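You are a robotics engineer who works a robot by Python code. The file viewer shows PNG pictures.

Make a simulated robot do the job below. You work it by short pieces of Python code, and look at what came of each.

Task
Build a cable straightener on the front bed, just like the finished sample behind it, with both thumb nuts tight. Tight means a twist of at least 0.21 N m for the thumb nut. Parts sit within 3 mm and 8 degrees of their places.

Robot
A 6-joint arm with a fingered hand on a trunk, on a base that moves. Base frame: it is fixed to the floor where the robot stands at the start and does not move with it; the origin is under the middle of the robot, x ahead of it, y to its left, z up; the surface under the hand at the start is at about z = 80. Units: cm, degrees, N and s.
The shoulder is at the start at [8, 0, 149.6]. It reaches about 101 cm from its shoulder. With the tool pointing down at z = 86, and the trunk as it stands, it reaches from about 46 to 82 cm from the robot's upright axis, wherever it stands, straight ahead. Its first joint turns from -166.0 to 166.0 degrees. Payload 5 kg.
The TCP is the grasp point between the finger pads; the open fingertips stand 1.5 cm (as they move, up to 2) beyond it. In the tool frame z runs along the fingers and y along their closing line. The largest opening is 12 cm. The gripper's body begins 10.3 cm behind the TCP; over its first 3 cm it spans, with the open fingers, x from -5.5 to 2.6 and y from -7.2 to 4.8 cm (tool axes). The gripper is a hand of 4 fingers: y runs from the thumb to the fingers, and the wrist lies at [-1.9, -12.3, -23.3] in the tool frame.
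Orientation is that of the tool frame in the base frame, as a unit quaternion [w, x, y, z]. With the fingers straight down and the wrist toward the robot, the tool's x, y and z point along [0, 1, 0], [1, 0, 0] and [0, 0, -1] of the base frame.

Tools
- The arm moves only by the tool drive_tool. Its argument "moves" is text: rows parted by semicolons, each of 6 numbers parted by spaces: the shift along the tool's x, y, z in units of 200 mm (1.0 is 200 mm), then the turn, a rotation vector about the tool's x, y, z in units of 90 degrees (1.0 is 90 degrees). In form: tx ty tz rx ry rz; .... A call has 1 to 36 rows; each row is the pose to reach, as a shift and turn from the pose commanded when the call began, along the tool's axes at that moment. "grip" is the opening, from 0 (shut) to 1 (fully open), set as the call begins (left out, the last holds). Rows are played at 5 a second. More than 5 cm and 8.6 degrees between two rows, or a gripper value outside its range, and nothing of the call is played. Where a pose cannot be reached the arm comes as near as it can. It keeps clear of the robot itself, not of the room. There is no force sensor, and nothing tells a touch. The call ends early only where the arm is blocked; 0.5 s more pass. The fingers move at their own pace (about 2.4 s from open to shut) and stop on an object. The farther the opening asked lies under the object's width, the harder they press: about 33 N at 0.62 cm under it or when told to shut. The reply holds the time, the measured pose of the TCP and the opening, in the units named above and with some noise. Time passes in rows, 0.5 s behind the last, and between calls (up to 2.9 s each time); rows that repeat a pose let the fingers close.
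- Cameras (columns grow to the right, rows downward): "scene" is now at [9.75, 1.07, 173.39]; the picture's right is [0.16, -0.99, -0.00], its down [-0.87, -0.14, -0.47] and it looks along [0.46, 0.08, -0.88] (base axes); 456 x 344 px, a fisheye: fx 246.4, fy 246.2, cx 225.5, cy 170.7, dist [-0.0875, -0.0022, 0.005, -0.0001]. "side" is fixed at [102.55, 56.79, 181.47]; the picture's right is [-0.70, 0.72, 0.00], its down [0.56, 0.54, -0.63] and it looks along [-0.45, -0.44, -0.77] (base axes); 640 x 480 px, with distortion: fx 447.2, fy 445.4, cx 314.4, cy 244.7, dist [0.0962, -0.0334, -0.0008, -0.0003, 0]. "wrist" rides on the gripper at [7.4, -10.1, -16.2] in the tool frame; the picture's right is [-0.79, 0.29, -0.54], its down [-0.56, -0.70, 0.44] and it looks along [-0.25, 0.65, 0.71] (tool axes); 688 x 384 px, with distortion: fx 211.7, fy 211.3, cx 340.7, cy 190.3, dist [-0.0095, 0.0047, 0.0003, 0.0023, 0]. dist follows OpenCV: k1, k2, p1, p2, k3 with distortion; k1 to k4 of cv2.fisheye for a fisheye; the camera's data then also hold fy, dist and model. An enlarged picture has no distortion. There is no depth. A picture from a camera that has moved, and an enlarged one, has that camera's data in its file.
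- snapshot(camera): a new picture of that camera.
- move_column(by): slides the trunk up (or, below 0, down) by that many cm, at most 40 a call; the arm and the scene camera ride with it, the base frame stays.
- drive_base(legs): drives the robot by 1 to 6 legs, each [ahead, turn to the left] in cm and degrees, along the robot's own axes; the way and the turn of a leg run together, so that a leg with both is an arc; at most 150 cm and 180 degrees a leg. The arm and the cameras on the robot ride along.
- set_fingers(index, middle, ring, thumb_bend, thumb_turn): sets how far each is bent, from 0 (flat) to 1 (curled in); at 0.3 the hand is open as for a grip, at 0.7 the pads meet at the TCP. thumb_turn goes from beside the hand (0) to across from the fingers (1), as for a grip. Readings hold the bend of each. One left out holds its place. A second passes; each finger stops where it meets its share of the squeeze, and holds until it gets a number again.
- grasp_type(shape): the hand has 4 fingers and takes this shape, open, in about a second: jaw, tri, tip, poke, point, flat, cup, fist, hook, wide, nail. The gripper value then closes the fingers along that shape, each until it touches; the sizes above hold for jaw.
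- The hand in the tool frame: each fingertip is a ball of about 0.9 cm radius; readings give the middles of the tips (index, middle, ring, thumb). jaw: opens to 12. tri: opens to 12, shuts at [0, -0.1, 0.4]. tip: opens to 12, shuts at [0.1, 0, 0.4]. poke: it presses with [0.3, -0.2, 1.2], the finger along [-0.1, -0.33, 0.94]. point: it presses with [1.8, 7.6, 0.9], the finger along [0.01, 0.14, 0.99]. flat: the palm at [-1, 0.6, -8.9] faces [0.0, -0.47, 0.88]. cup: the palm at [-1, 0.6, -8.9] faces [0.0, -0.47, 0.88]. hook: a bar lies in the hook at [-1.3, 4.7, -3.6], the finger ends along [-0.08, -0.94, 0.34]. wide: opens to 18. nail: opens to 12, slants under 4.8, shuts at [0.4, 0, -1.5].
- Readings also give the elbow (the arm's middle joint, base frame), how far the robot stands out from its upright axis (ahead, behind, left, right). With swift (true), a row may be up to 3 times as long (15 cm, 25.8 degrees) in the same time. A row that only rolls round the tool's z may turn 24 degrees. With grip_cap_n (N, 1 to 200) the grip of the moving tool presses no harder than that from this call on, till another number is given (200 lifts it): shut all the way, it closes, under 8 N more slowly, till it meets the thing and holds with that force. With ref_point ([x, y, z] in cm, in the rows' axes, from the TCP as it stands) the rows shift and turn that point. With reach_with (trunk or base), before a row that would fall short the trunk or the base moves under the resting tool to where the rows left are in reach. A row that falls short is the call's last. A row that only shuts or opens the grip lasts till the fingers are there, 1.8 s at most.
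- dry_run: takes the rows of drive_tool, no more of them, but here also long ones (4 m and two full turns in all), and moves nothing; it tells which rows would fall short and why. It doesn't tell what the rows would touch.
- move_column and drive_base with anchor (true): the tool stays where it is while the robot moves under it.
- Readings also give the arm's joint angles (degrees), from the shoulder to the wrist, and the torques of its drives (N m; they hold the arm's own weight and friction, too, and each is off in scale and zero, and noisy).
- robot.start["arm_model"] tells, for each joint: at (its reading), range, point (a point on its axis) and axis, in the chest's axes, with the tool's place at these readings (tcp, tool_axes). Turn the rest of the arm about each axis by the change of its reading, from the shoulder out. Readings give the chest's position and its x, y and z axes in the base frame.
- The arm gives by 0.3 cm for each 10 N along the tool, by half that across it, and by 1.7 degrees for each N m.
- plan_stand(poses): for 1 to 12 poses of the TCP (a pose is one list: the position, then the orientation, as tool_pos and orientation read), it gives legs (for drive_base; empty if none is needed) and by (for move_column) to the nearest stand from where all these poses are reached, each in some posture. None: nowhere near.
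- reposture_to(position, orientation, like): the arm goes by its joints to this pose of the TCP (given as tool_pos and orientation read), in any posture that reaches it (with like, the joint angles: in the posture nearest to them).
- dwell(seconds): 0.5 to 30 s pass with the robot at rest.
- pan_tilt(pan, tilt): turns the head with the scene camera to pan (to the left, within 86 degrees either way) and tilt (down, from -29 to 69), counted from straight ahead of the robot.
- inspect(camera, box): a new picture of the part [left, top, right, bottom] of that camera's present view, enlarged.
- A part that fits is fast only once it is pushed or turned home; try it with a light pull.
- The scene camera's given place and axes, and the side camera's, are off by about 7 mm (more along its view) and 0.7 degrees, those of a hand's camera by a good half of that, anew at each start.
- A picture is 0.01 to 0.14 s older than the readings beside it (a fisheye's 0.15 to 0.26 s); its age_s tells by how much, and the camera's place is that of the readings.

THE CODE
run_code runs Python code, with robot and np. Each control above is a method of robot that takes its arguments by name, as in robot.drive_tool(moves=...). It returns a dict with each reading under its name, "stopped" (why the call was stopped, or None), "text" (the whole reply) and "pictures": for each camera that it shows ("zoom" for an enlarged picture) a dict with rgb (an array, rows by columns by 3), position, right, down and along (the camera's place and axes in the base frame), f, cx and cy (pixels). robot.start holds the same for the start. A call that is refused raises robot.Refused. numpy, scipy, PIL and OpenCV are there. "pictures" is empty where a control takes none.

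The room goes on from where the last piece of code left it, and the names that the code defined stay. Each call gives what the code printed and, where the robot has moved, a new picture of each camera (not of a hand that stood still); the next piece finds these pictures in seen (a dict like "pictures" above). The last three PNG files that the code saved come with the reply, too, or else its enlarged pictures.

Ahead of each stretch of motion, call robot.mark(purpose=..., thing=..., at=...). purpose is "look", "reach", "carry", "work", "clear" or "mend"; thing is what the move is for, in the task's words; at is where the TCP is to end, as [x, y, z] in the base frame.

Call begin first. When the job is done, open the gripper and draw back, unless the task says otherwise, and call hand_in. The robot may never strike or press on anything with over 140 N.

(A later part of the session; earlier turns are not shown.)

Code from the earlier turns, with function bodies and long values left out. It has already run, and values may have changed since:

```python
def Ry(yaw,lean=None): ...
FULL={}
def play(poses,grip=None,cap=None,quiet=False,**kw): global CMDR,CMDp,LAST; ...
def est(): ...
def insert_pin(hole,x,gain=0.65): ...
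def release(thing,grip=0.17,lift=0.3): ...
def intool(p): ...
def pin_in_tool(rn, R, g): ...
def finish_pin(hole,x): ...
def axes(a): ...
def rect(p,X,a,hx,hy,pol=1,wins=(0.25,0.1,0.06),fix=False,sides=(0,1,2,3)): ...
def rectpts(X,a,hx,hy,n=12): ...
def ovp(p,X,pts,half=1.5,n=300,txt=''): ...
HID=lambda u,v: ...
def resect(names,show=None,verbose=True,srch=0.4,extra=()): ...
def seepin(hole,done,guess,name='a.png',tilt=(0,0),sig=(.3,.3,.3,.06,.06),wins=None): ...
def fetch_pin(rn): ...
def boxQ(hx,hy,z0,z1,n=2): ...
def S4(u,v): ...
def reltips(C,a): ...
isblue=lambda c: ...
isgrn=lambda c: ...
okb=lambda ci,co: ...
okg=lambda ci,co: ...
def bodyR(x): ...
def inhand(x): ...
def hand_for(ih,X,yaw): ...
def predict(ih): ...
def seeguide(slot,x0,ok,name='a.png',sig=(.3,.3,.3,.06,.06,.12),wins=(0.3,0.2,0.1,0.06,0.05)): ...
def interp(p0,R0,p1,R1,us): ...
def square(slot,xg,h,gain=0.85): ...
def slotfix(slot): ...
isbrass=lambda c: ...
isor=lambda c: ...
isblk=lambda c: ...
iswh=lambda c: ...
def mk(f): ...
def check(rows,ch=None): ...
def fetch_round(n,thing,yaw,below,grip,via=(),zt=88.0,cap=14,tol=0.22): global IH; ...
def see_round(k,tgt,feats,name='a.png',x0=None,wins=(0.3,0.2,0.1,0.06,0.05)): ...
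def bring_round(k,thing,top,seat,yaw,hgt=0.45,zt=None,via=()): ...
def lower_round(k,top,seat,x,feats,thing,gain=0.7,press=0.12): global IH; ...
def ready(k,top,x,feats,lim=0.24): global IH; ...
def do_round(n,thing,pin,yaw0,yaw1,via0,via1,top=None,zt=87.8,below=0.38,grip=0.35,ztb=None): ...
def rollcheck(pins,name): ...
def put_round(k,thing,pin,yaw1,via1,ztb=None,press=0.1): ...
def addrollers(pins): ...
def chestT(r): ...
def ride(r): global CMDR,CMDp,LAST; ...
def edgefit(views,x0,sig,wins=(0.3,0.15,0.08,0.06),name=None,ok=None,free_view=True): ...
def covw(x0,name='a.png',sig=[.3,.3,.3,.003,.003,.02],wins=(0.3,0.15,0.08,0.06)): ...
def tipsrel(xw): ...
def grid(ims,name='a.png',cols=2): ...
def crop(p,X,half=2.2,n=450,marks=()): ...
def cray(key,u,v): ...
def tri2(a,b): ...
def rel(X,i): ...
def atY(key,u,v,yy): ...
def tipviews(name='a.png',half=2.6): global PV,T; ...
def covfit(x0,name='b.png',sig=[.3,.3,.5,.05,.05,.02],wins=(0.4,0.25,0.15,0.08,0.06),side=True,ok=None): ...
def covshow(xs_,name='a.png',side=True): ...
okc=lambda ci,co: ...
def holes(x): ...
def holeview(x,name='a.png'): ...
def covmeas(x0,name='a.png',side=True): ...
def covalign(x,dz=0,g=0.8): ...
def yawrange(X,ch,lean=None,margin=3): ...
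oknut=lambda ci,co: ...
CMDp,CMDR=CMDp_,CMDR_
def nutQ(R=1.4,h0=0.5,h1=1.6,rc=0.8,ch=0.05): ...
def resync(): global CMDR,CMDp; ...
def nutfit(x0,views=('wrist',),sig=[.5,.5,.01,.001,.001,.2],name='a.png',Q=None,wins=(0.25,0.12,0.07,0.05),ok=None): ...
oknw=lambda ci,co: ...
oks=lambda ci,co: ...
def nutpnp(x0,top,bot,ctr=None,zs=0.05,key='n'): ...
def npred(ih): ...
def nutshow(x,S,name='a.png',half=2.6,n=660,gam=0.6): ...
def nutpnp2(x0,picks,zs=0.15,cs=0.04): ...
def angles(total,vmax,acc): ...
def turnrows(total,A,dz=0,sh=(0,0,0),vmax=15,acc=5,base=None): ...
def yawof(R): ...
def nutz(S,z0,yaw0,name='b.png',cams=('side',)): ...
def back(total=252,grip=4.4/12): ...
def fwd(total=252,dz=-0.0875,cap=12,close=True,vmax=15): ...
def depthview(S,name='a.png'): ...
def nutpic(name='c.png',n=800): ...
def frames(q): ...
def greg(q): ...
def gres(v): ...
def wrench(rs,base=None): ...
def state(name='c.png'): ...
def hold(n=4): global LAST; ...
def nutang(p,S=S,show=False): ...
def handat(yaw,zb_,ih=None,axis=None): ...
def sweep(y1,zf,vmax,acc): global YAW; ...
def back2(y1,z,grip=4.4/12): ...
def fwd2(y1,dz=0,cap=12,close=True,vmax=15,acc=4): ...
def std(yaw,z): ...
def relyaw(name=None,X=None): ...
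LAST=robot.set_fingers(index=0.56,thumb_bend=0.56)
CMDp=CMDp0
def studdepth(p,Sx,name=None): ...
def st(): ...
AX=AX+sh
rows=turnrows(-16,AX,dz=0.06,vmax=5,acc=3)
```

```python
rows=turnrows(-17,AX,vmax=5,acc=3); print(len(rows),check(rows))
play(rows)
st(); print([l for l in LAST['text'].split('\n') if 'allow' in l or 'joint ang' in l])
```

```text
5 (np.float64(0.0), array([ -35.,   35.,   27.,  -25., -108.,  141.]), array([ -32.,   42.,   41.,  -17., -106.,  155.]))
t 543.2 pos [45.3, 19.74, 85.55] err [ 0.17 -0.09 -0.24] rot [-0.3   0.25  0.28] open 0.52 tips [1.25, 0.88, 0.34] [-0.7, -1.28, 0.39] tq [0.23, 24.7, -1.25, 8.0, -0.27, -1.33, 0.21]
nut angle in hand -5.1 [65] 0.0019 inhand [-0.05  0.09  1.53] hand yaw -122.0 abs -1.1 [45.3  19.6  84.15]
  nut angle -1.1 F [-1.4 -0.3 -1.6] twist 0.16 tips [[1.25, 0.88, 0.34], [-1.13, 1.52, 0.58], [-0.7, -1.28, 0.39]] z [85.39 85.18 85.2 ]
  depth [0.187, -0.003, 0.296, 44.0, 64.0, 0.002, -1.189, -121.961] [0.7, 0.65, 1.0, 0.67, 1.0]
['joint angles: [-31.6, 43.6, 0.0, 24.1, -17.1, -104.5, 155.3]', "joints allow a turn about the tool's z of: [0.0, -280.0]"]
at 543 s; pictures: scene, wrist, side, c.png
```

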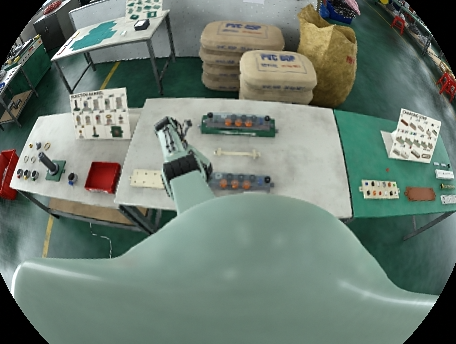

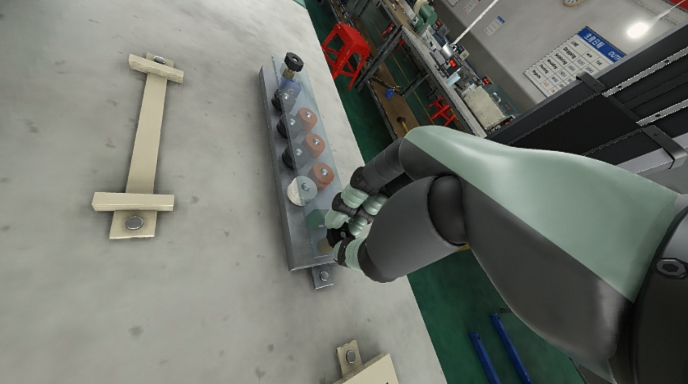

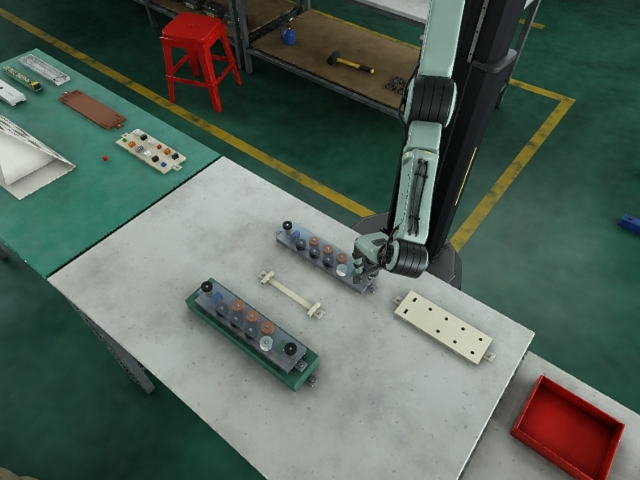

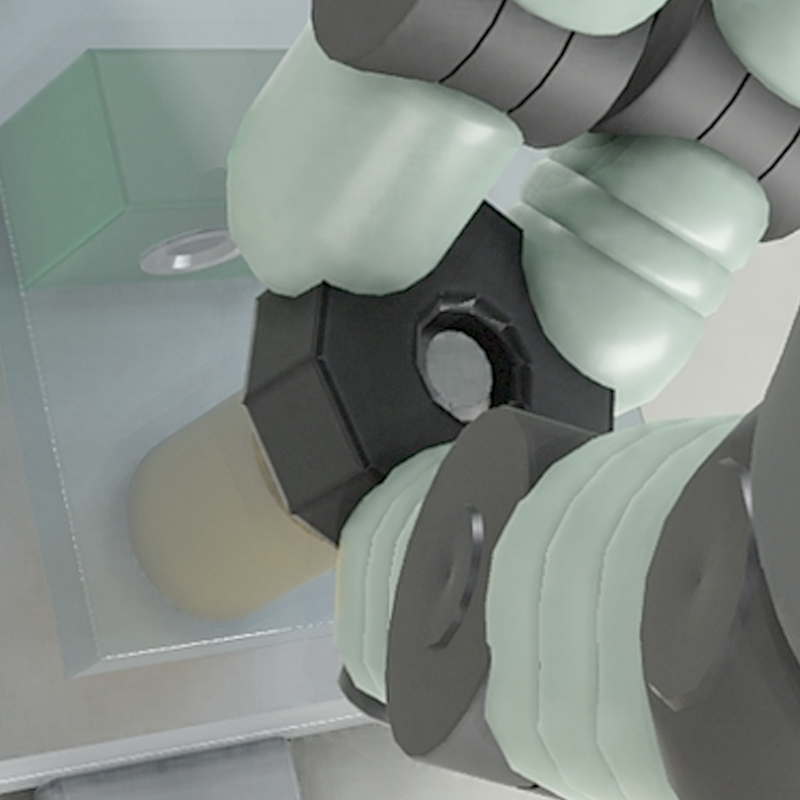

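```python
rs=hold(4)
for r_ in rs: print(r_['opening'],np.array(r_['fingertips'])[[0,1,3]].tolist(),r_['tool_pos'],r_['bend'],np.round(wrench(r_)[0],2))
st()
```

```text
[[ 0.23 24.7  -1.25  8.   -0.27 -1.33  0.21]
 [-0.63 23.57 -0.52  7.07  0.34 -1.16  0.12]
 [-0.3  24.27 -1.61  7.07  0.27 -1.16  0.07]
 [-1.51 24.62 -0.82  6.78  0.35 -1.14  0.16]
 [-1.27 24.3  -0.63  7.38  0.39 -1.18  0.09]]
F [-2.9 -1.  -0.3] twist 0.155 +- 0.058
0.52 [[1.25, 0.88, 0.34], [-1.13, 1.52, 0.58], [-0.7, -1.28, 0.39]] [45.3, 19.74, 85.55] [0.7, 0.65, 1.0, 0.67, 1.0] [-1.4  -0.32 -1.57 -0.    0.    0.16]
0.52 [[1.31, 1.03, 0.46], [-1.13, 1.52, 0.58], [-0.69, -1.36, 0.21]] [45.28, 19.75, 85.54] [0.7, 0.65, 1.0, 0.67, 1.0] [-3.06 -0.8   0.73 -0.    0.01  0.18]
0.52 [[1.31, 1.03, 0.46], [-1.13, 1.52, 0.58], [-0.69, -1.36, 0.21]] [45.28, 19.75, 85.54] [0.7, 0.65, 1.0, 0.67, 1.0] [-2.86 -0.95  0.08  0.   -0.    0.11]
0.52 [[1.31, 1.03, 0.46], [-1.13, 1.52, 0.58], [-0.69, -1.36, 0.21]] [45.28, 19.75, 85.54] [0.7, 0.65, 1.0, 0.67, 1.0] [-3.31 -1.53 -0.43 -0.01  0.02  0.2 ]
0.52 [[1.31, 1.03, 0.46], [-1.13, 1.52, 0.58], [-0.69, -1.36, 0.21]] [45.28, 19.75, 85.54] [0.7, 0.65, 1.0, 0.67, 1.0] [-3.48 -1.42 -0.42 -0.    0.01  0.14]
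nut angle in hand -4.8 [67] 0.0009 inhand [-0.04  0.1   1.53] hand yaw -122.1 abs -0.8 [45.16 19.53 84.14]
  nut angle -0.8 F [-3.5 -1.4 -0.4] twist 0.14 tips [[1.31, 1.03, 0.46], [-1.13, 1.52, 0.58], [-0.69, -1.36, 0.21]] z [85.26 85.17 85.37]
  depth [0.19, 0.0, 0.296, 42.0, 66.0, 0.001, -1.021, -122.056] [0.7, 0.65, 1.0, 0.67, 1.0]
at 545 s; pictures: scene, wrist, side, c.png
```

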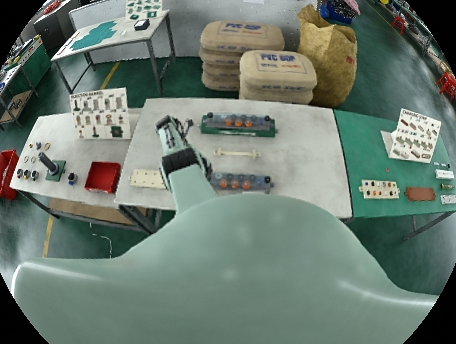

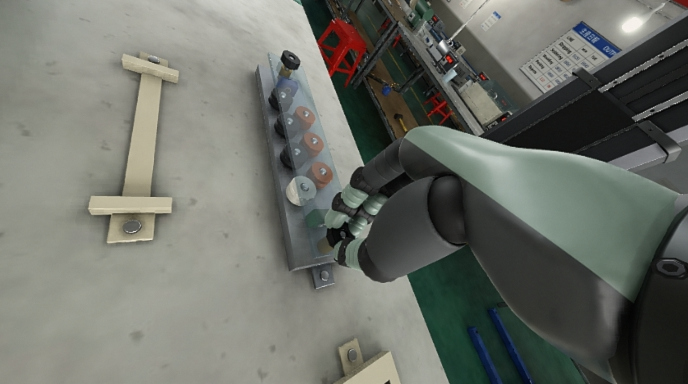

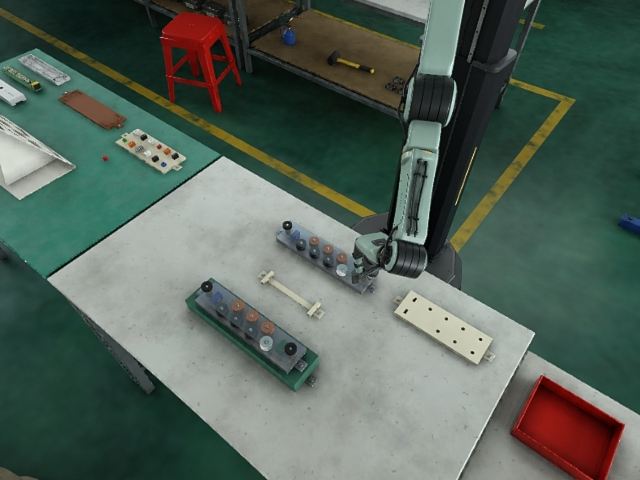

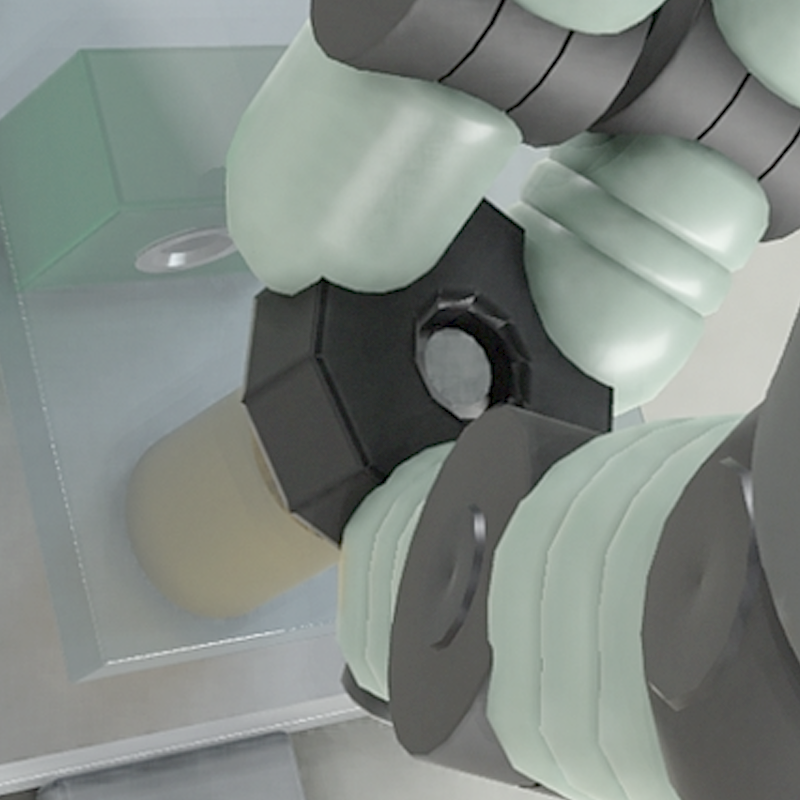

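```python
YAW=yawof(CMDR); XO=-0.04; OFF=np.array([0.15,-0.08,-0.05])
robot.mark(purpose='work',thing='left thumb nut',at=[45.1,19.6,85.7])
CMDp0=CMDp.copy(); p1=CMDp+[0,0,0.3]
rows=[(CMDp,CMDR),(CMDp+[0,0,0.05],CMDR),(CMDp+[0,0,0.2],CMDR),(p1,CMDR)]
CMDp=p1.copy(); z0=CMDp[2]+OFF[2]
rows+=sweep(112,lambda w:np.interp(w,[0,0.1,0.8,1],[z0,86.1,86.05,85.72]),20,7)
CMDp=CMDp0
print([round(float(yawof(R)),1) for p,R in rows],check(rows),rows[-1][0])
play(rows,grip=4.2/12)
st()
```

```text
[-122.0, -122.0, -122.0, -122.0, -115.3, -101.9, -83.0, -63.5, -44.0, -24.5, -5.0, 14.5, 34.0, 53.5, 73.0, 91.9, 105.3, 112.0] (np.float64(0.0), array([ -39.,   -3.,   26.,  -40., -109., -104.]), array([ -7.,  43.,  96.,  40., -54., 155.])) [44.95255008 19.53354039 85.77      ]
t 551.4 pos [45.06, 19.51, 85.84] err [ 0.11 -0.02  0.07] rot [-0.31  0.14 -0.32] open 4.17 tips [1.2, 3.0, 0.5] [0.0, -3.14, 0.38] tq [0.72, 19.96, -0.85, 8.14, 1.25, -0.22, 0.01]
nut angle in hand 12.4 [225] 0.0043 inhand [0.08 0.01 1.71] hand yaw 111.8 abs -1.8 [45.   19.49 84.01]
  nut angle -1.8 F [-0.2 -0.5  0.5] twist -0.13 tips [[1.2, 3.0, 0.5], [-1.17, 2.93, 0.52], [0.0, -3.14, 0.38]] z [85.38 85.36 85.17]
  depth [0.171, -0.003, 0.296, 47.0, 224.0, 0.007, -1.129, 111.841] [0.56, 0.56, 0.95, 0.56, 1.0]
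at 551 s; pictures: scene, wrist, side, c.png
```

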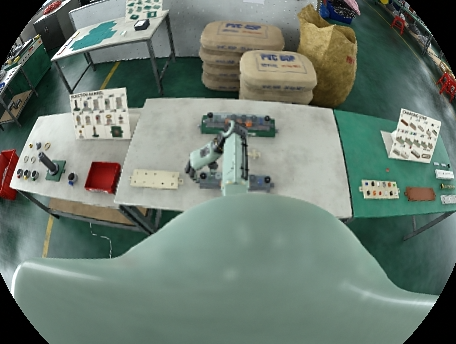

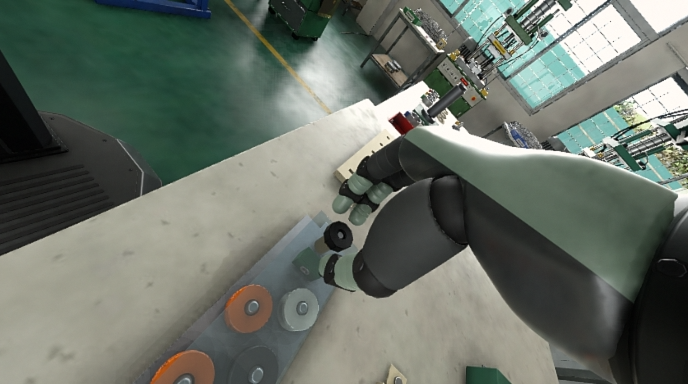

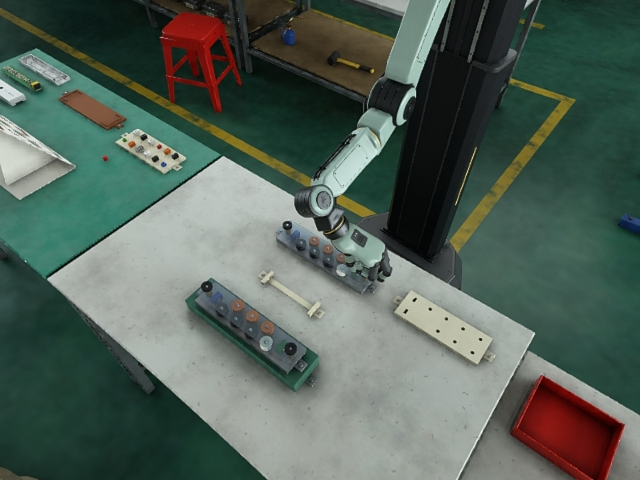

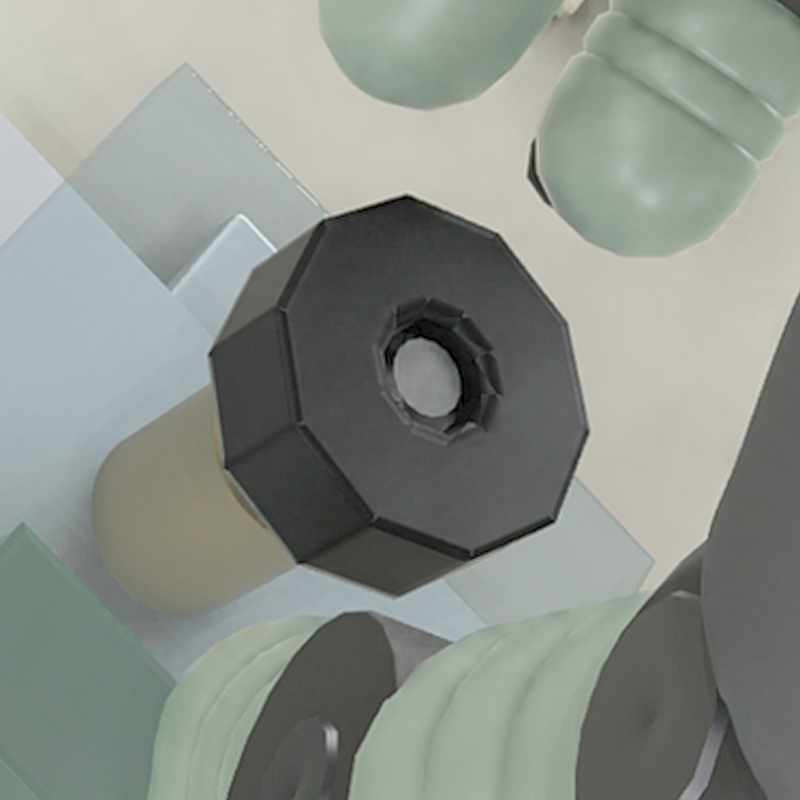

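```python
play([(CMDp,CMDR)],grip=0,cap=15)
st()
```

```text
t 552.9 pos [44.97, 19.43, 85.74] err [ 0.02 -0.1  -0.03] rot [-0.24  0.39 -0.31] open 1.27 tips [1.15, 1.22, 0.47] [-0.04, -1.83, 0.34] tq [-0.04, 19.32, -0.91, 8.04, 1.55, 0.35, -0.02]
nut angle in hand 13.2 [89] 0.0041 inhand [ 0.01 -0.08  1.6 ] hand yaw 111.7 abs -1.1 [45.02 19.38 84.05]
  nut angle -1.1 F [-2.   1.5  3.1] twist -0.05 tips [[1.15, 1.22, 0.47], [-1.1, 1.49, 0.4], [-0.04, -1.83, 0.34]] z [85.26 85.33 85.22]
  depth [0.184, 0.01, 0.295, 39.0, 80.0, 0.005, -1.42, 111.74] [0.68, 0.66, 0.96, 0.64, 1.0]
at 553 s; pictures: scene, wrist, side, c.png
```

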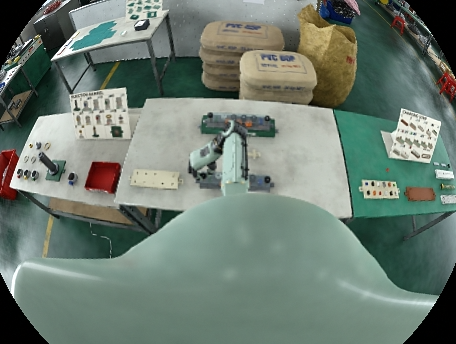

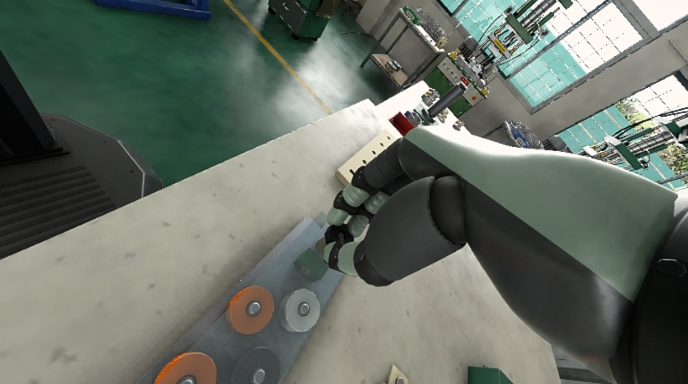

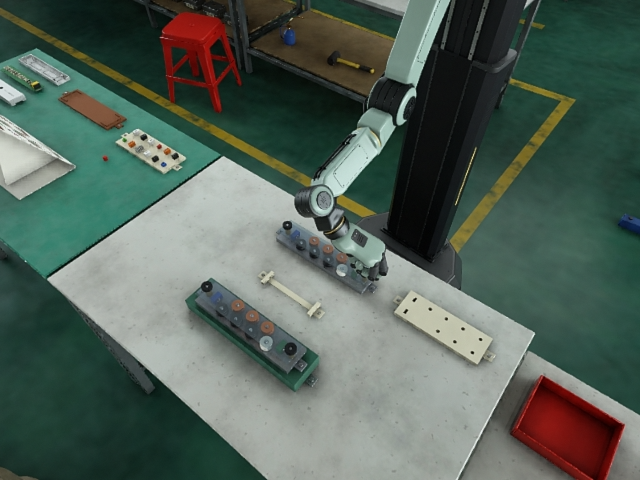

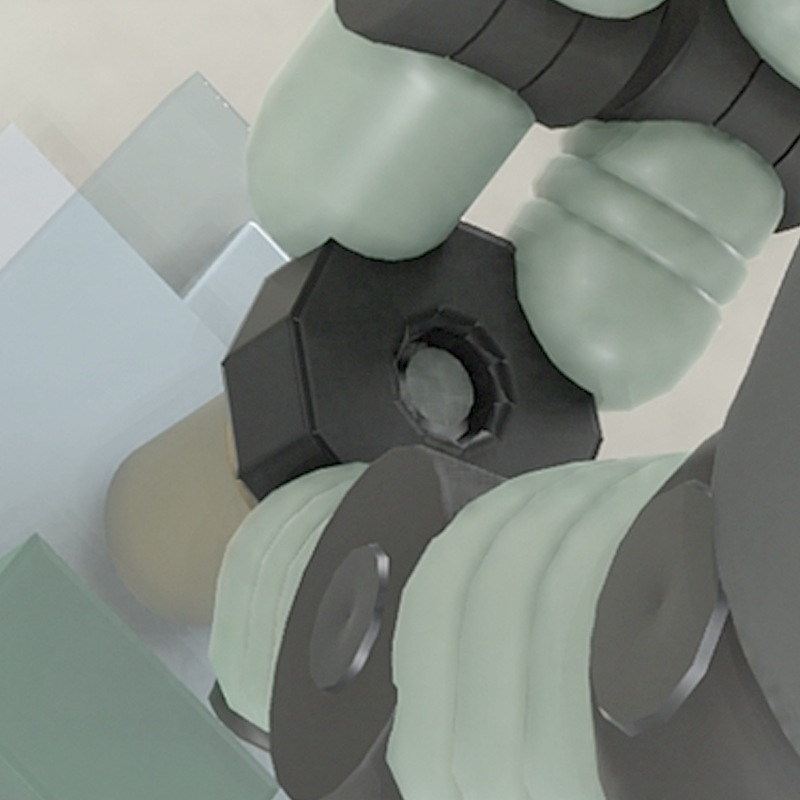

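```python
AX=CMDp+CMDR@np.array([-0.05,0.06,0.7])
sh=Ry(98)@np.array([0.08,0,0]); sh[2]=0
rows=turnrows(-26,AX,dz=-0.02,sh=sh,vmax=6,acc=2.5); print(len(rows),check(rows))
play(rows); AX=AX+sh
st()
```

```text
6 (np.float64(0.0), array([  -8.,   13.,   62.,   39.,  -93., -102.]), array([ -7.,  22.,  76.,  40., -82., -82.]))
t 554.6 pos [44.68, 19.46, 85.72] err [-0.15 -0.08 -0.03] rot [-0.31  0.58 -0.11] open 0.9 tips [1.07, 0.66, 0.39] [0.07, -1.59, 0.35] tq [2.1, 21.61, -0.94, 10.93, 1.52, 2.41, 0.02]
nut angle in hand -1.8 [32] 0.0034 inhand [-0.42  0.    1.52] hand yaw 85.7 abs -6.1 [45.04 19.48 84.16]
  nut angle -6.1 F [-7.2  1.2 -0.7] twist 0.23 tips [[1.07, 0.66, 0.39], [-1.16, 1.64, 0.65], [0.07, -1.59, 0.35]] z [85.33 85.1  85.25]
  depth [0.144, 0.038, 0.296, 21.0, 33.0, 0.007, -5.931, 85.675] [0.71, 0.65, 1.0, 0.65, 1.0]
at 555 s; pictures: scene, wrist, side, c.png
```

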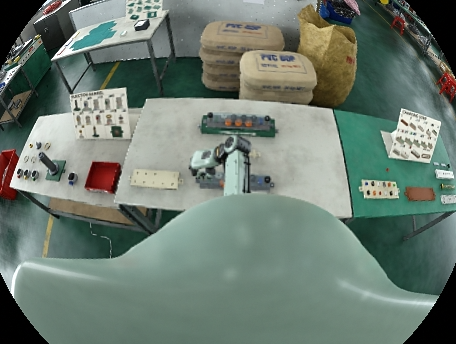

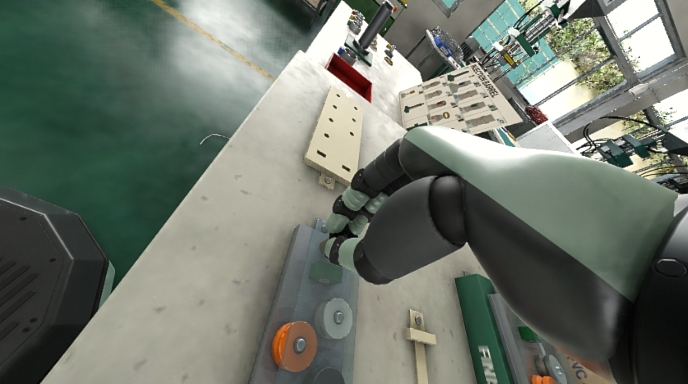

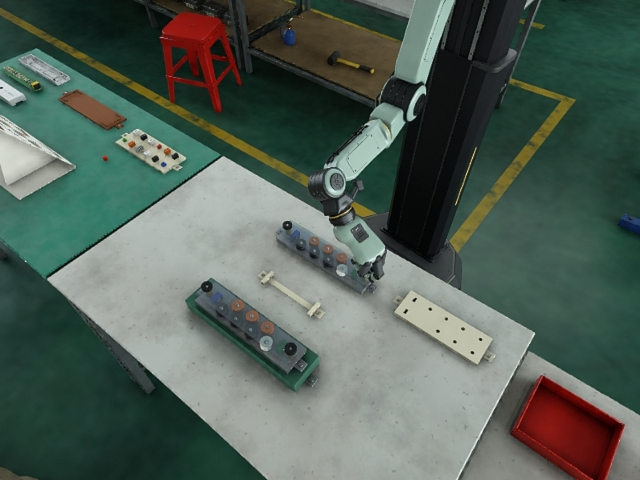

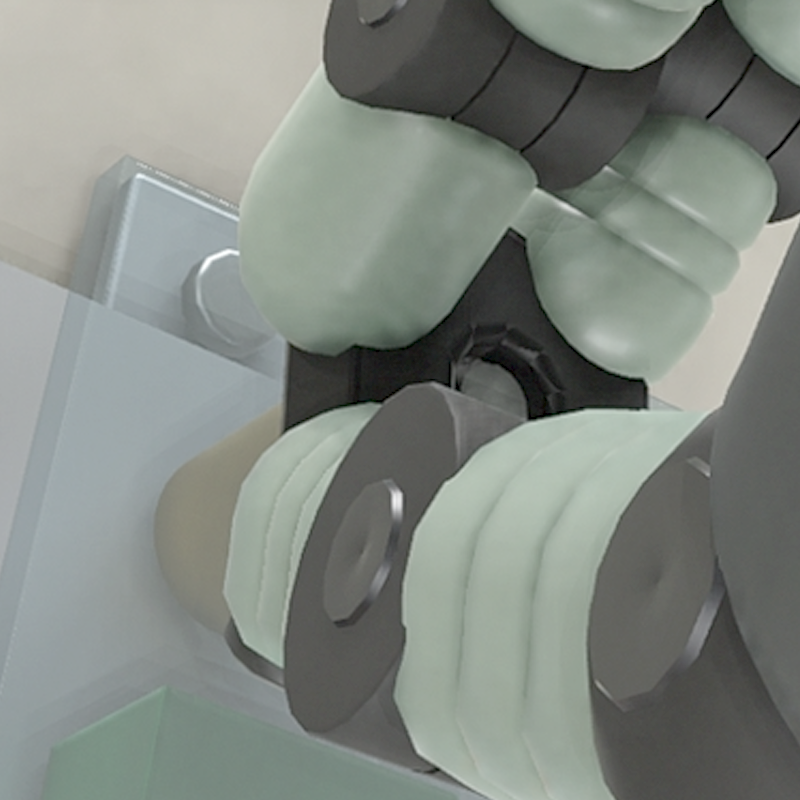

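```python
sh=Ry(78)@np.array([-0.05,0,0]); sh[2]=0
rows=turnrows(-16,AX,sh=sh,vmax=5,acc=3); print(len(rows),check(rows))
play(rows); AX=AX+sh
st()
```

```text
5 (np.float64(0.0), array([ -8.,   8.,  77.,  36., -81., -80.]), array([ -7.,  12.,  83.,  39., -73., -67.]))
t 556.0 pos [44.53, 19.35, 85.69] err [-0.32 -0.2  -0.06] rot [ 0.12  0.32 -0.16] open 0.88 tips [1.16, 0.48, 0.34] [-0.16, -1.32, 0.21] tq [2.31, 21.63, -0.83, 13.83, 1.49, 3.32, -0.04]
nut angle in hand 13.3 [43] 0.0049 inhand [-0.4   0.1   1.45] hand yaw 69.7 abs -7.0 [45.06 19.46 84.15]
  nut angle -7.0 F [-8.5  3.4 -3.4] twist 0.14 tips [[1.16, 0.48, 0.34], [-1.19, 1.72, 0.55], [-0.16, -1.32, 0.21]] z [85.28 85.12 85.31]
  depth [0.149, 0.07, 0.296, 33.0, 36.0, 0.004, -6.262, 69.725] [0.71, 0.64, 1.0, 0.66, 1.0]
at 556 s; pictures: scene, wrist, side, c.png
```

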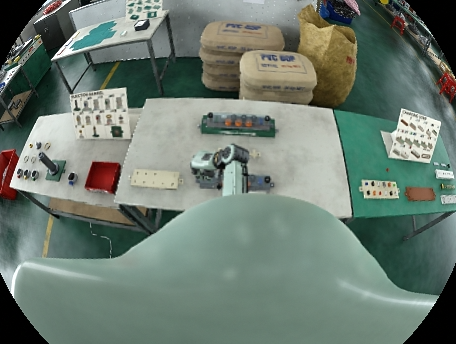

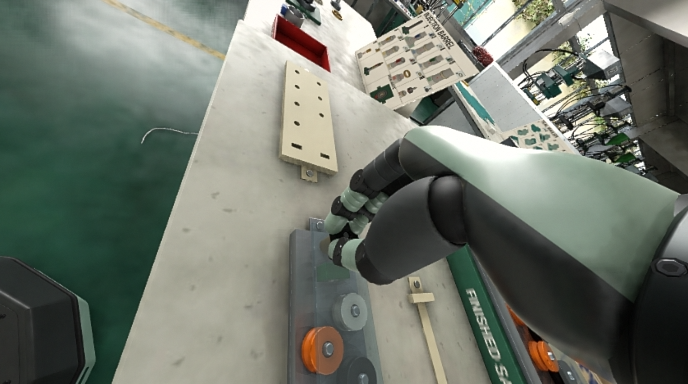

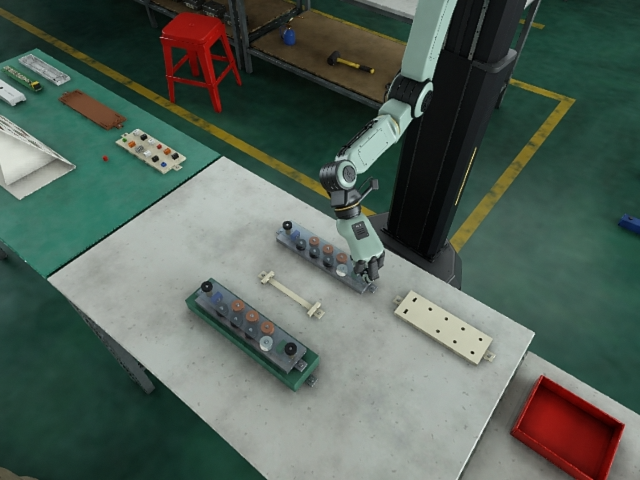

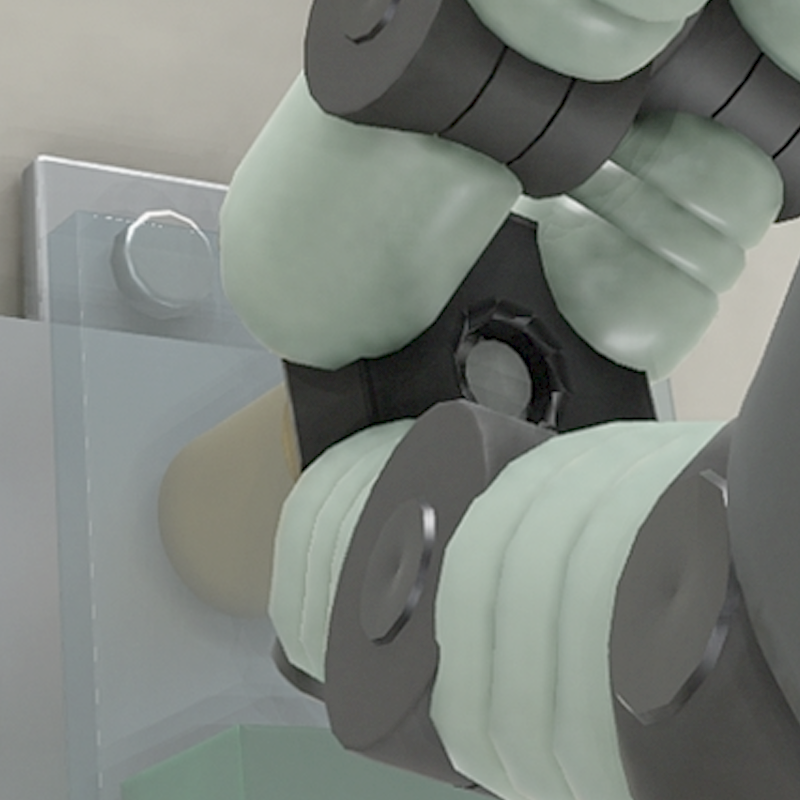

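```python
XO=-0.68; OFF=np.array([0.08,-0.06,-0.05]); YAW=yawof(CMDR)
p,R=std(YAW,85.76); print(p,CMDp)
robot.mark(purpose='mend',thing='left thumb nut',at=[float(v) for v in np.round(p,1)])
rows=[(CMDp,CMDR)]+[(CMDp+(p-CMDp)*w,R) for w in (0.25,0.6,0.9,1.0)]
play(rows,grip=4.0/12,cap=22)
st()
```

```text
[44.33140316 19.7595406  85.81      ] [44.85067779 19.54660416 85.75      ]
t 558.4 pos [44.51, 19.63, 85.8] err [ 0.18 -0.13 -0.01] rot [-0.06  0.01 -0.51] open 4.1 tips [1.13, 2.88, 0.55] [-0.06, -3.01, 0.4] tq [0.75, 12.85, -0.91, 8.95, 1.17, 0.65, 0.1]
nut angle in hand 13.4 [225] 0.0021 inhand [-0.5   0.07  1.75] hand yaw 69.5 abs -7.1 [45.02 19.6  83.99]
  nut angle -7.1 F [-0.   0.4  2.5] twist 0.0 tips [[1.13, 2.88, 0.55], [-1.24, 2.89, 0.39], [-0.06, -3.01, 0.4]] z [85.34 85.5  85.17]
  depth [0.17, -0.0, 0.296, 42.0, 224.0, 0.005, -6.929, 69.493] [0.57, 0.57, 0.95, 0.56, 1.0]
at 558 s; pictures: scene, wrist, side, c.png
```

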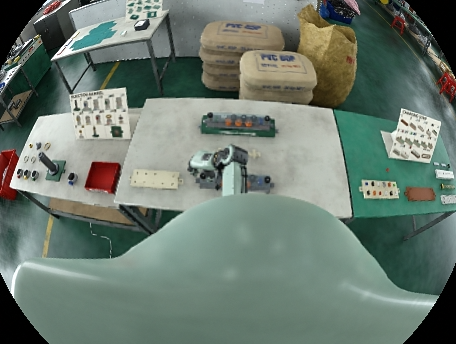

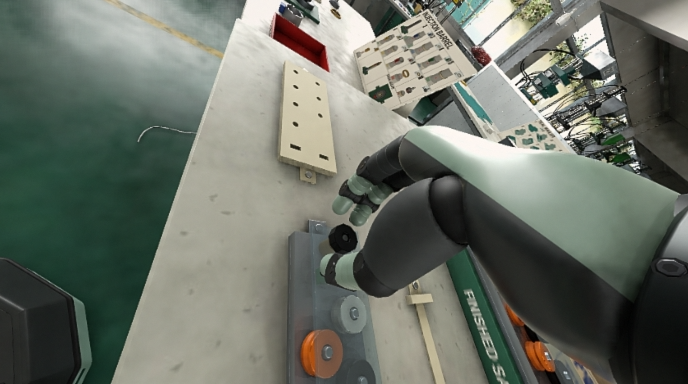

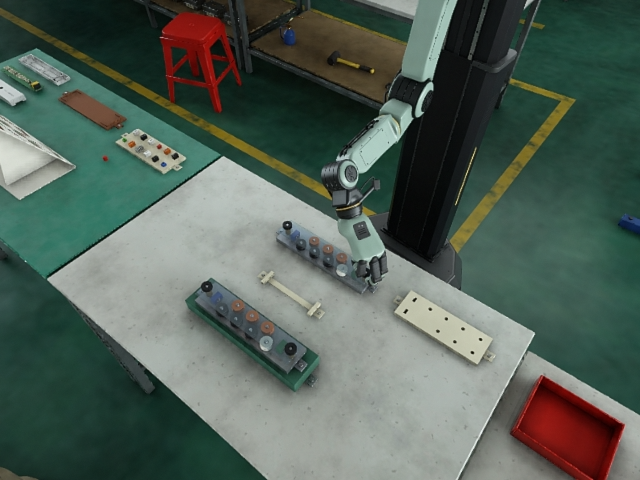

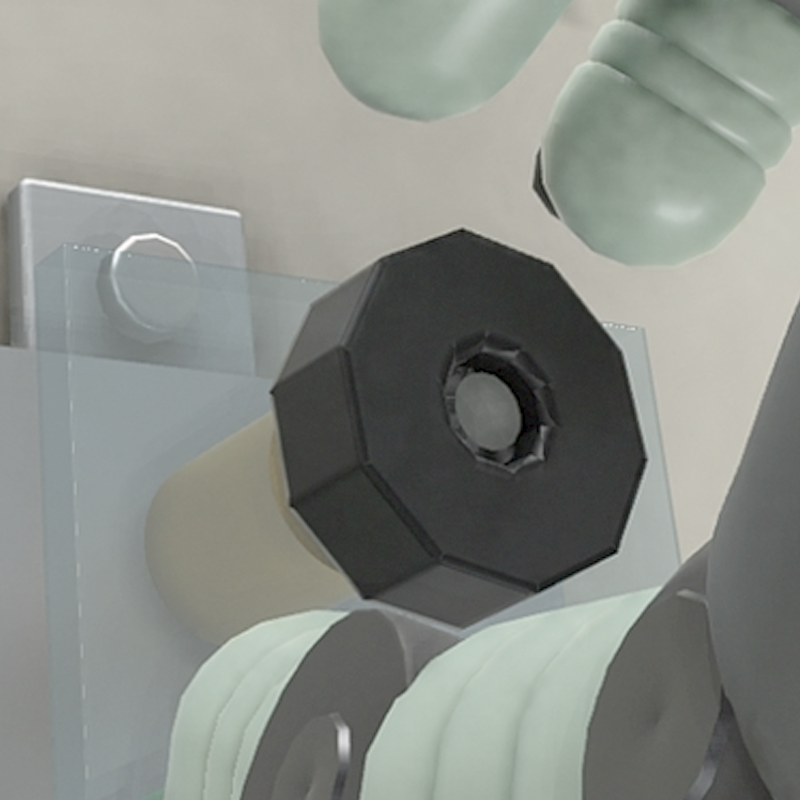

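```python
d=CMDR@np.array([0.2,0,0]); d[2]=-0.03
robot.mark(purpose='work',thing='left thumb nut',at=[float(v) for v in np.round(CMDp+d,1)])
play([(CMDp+d,CMDR)])
LAST=robot.set_fingers(index=0.48,middle=0.72,thumb_bend=0.72); FULL.clear()
print(LAST['opening'],LAST['tool_pos'],LAST['shape'])
st()
```

```text
t 558.8 pos [44.29, 19.63, 85.61] err [ 0.15 -0.2  -0.17] rot [-0.06  0.01 -0.51] open 4.1 tips [1.13, 2.88, 0.55] [-0.06, -3.01, 0.4] tq [0.79, 13.12, -1.06, 8.89, 1.16, 0.74, 0.04]
3.58 [44.25, 19.57, 85.72] fingers
nut angle in hand 14.7 [49] 0.0015 inhand [-0.72  0.21  1.58] hand yaw 69.5 abs -5.8 [45.05 19.61 84.14]
  nut angle -5.8 F [-1.1  5.1  3. ] twist 0.09 tips [[0.77, 4.18, 0.5], [-1.57, 1.69, 0.49], [0.59, -0.93, 0.21]] z [85.43 85.31 85.46]
  depth None [0.48, 0.64, 0.95, 0.72, 1.0]
at 560 s; pictures: scene, wrist, side, c.png
```

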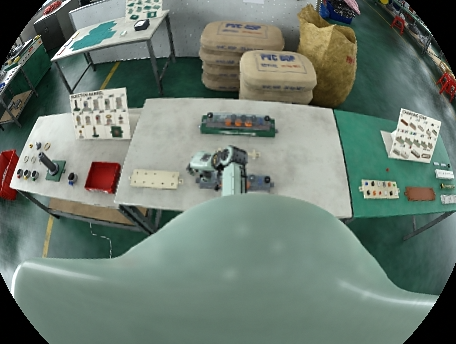

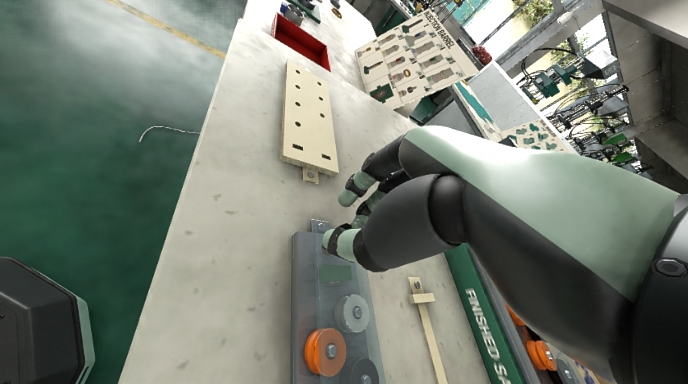

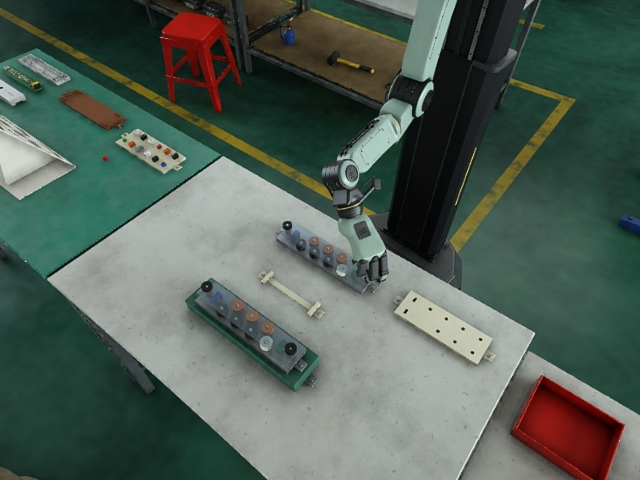

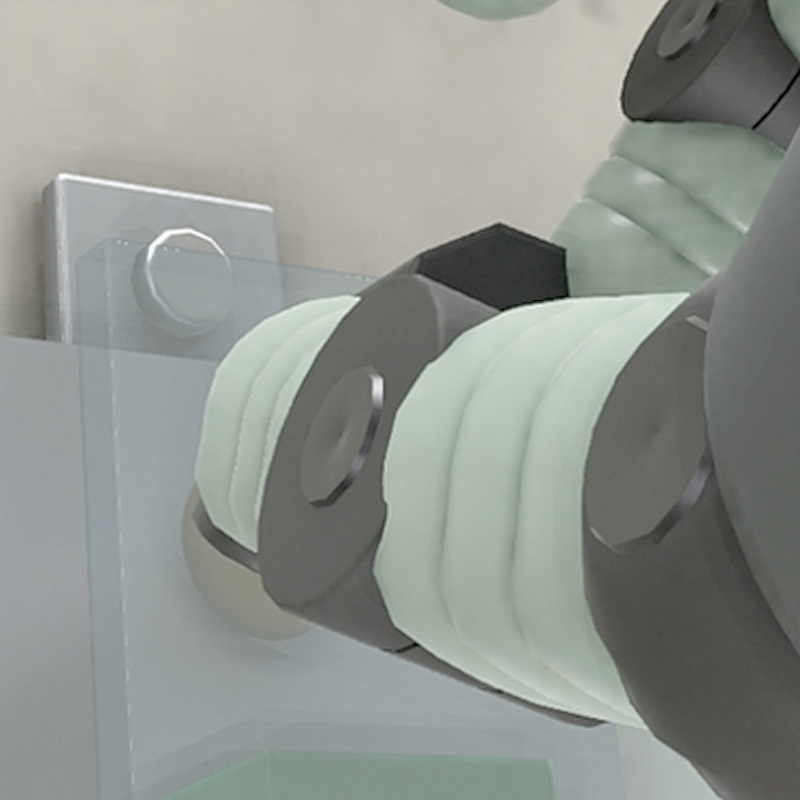

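```python
p=np.array([44.78,19.58,85.77])
robot.mark(purpose='mend',thing='left thumb nut',at=[45.0,19.5,85.8])
rows=[(CMDp,CMDR),(CMDp,CMDR)]+[(CMDp+(p-CMDp)*w,CMDR) for w in (0.3,0.75,1.0)]
play(rows,grip=3.7/12,cap=20)
print(LAST['shape']); st()
```

```text
t 564.0 pos [45.02, 19.59, 85.76] err [ 0.24  0.01 -0.01] rot [-0.24  0.27 -0.39] open 3.67 tips [1.13, 2.81, 0.57] [0.13, -2.9, 0.33] tq [1.05, 12.79, -0.79, 8.89, 1.16, 0.7, 0.07]
tri
nut angle in hand 14.8 [207] 0.0023 inhand [-0.09  0.01  1.68] hand yaw 69.6 abs -5.7 [45.08 19.69 83.92]
  nut angle -5.7 F [-0.2  0.5  2.9] twist -0.01 tips [[1.13, 2.81, 0.57], [-1.19, 2.74, 0.48], [0.13, -2.9, 0.33]] z [85.17 85.25 85.12]
  depth [0.184, 0.01, 0.296, 42.0, 204.0, 0.004, -6.078, 69.582] [0.57, 0.58, 0.95, 0.57, 1.0]
at 564 s; pictures: scene, wrist, side, c.png
```

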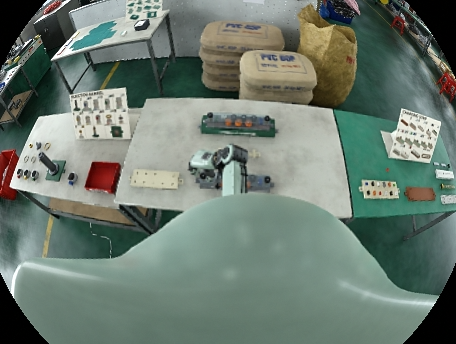

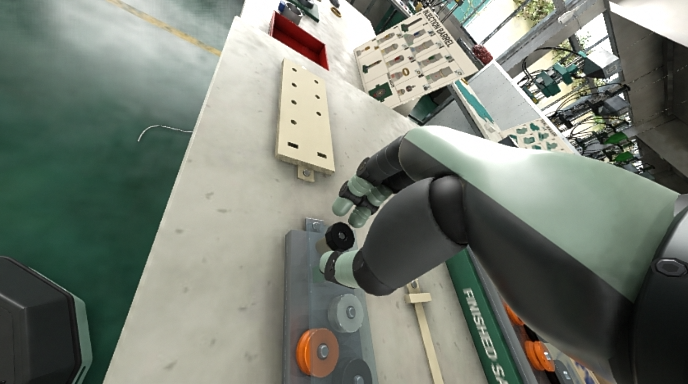

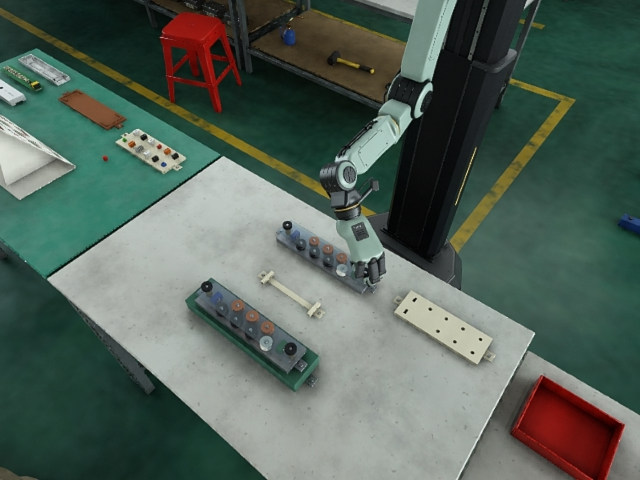

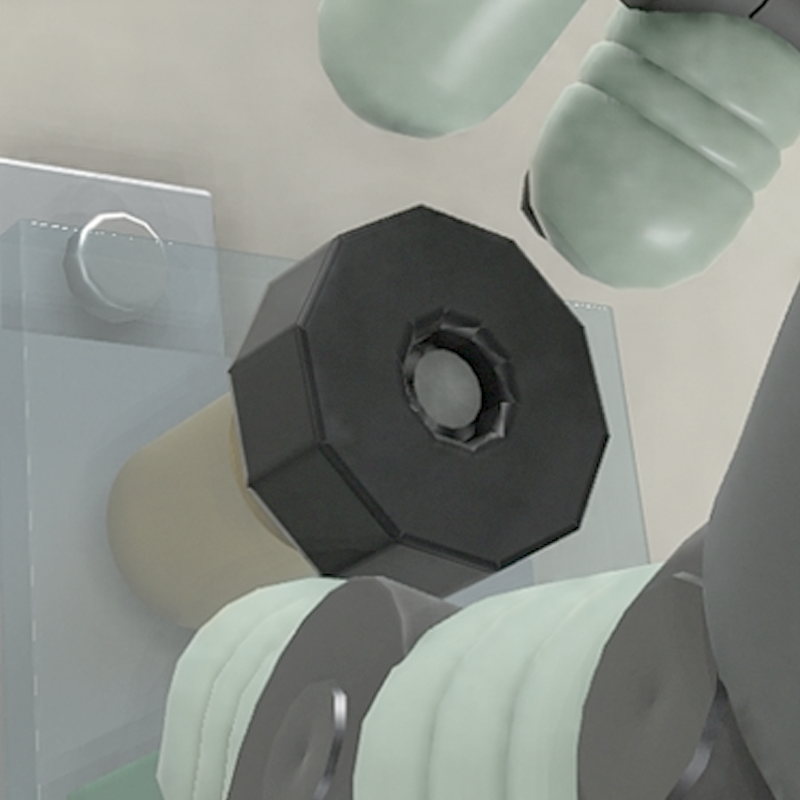

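```python
robot.mark(purpose='work',thing='left thumb nut',at=[45.0,19.5,85.7])
play([(CMDp,CMDR)]*4,grip=0)
st()
```

```text
t 565.9 pos [45.03, 19.57, 85.72] err [ 0.25 -0.01 -0.05] rot [-0.06  0.   -0.28] open 0.84 tips [1.16, 1.06, 0.46] [-0.21, -1.59, 0.31] tq [0.02, 13.37, -0.44, 9.19, 1.4, 0.53, 0.18]
nut angle in hand 13.5 [67] 0.0033 inhand [ 0.01 -0.02  1.55] hand yaw 69.7 abs -6.8 [44.95 19.71 84.15]
  nut angle -6.8 F [0.7 1.  2. ] twist 0.03 tips [[1.16, 1.06, 0.46], [-1.24, 1.22, 0.5], [-0.21, -1.59, 0.31]] z [85.3  85.26 85.3 ]
  depth [0.182, 0.006, 0.296, 35.0, 63.0, 0.003, -6.924, 69.717] [0.69, 0.68, 0.98, 0.65, 1.0]
at 566 s; pictures: scene, wrist, side, c.png
```

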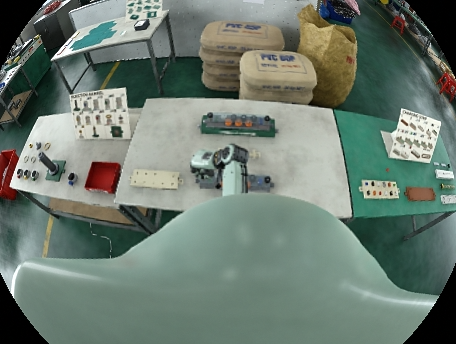

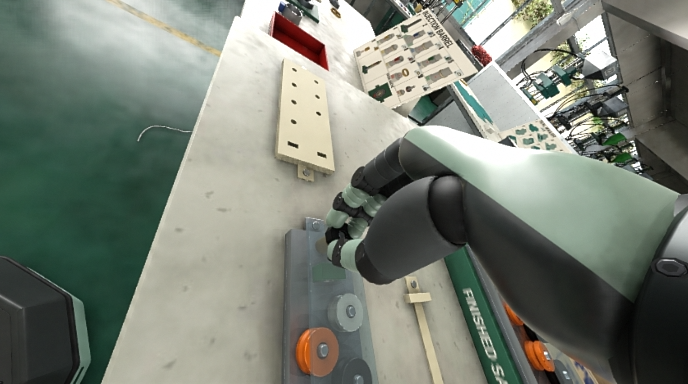

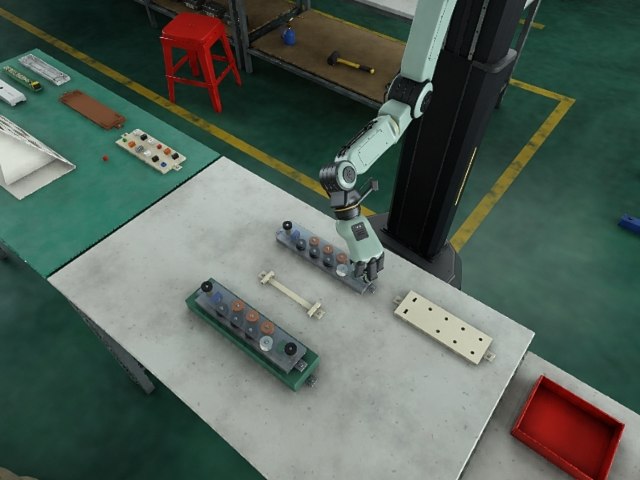

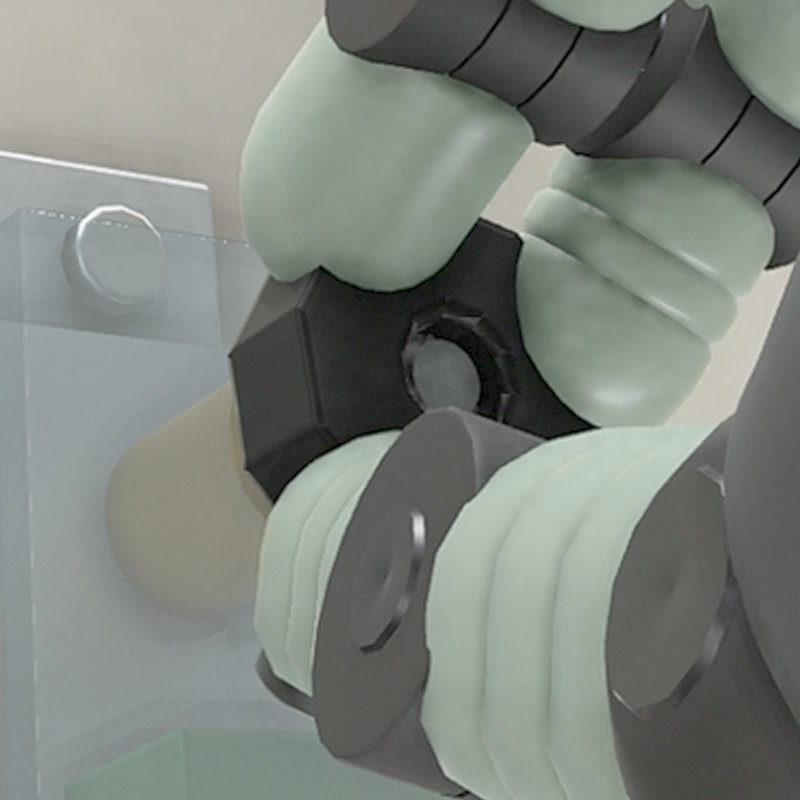

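```python
AX=CMDp+CMDR@np.array([0.0,0.05,0.7])
rows=turnrows(-22,AX,vmax=6,acc=3); print(len(rows),check(rows))
play(rows)
st()
```

```text
5 (np.float64(0.0), array([-12.,   1.,  85.,  26., -71., -64.]), array([ -9.,   6.,  91.,  36., -60., -42.]))
t 567.6 pos [44.76, 19.8, 85.81] err [0.01 0.2  0.04] rot [-0.04  0.25  0.28] open 0.53 tips [1.17, 0.68, 0.37] [-0.8, -1.49, 0.17] tq [3.86, 12.8, -1.63, 10.41, 0.02, 2.24, 0.17]
nut angle in hand -3.7 [72] 0.0044 inhand [-0.21 -0.    1.61] hand yaw 48.1 abs -9.6 [45.1  19.58 84.15]
  nut angle -9.6 F [-5.   0.6  1.7] twist 0.36 tips [[1.17, 0.68, 0.37], [-1.24, 1.42, 0.64], [-0.8, -1.49, 0.17]] z [85.43 85.2  85.52]
  depth [0.166, 0.01, 0.296, 33.0, 74.0, 0.005, -9.668, 48.089] [0.71, 0.66, 1.0, 0.66, 1.0]
at 568 s; pictures: scene, wrist, side, c.png
```

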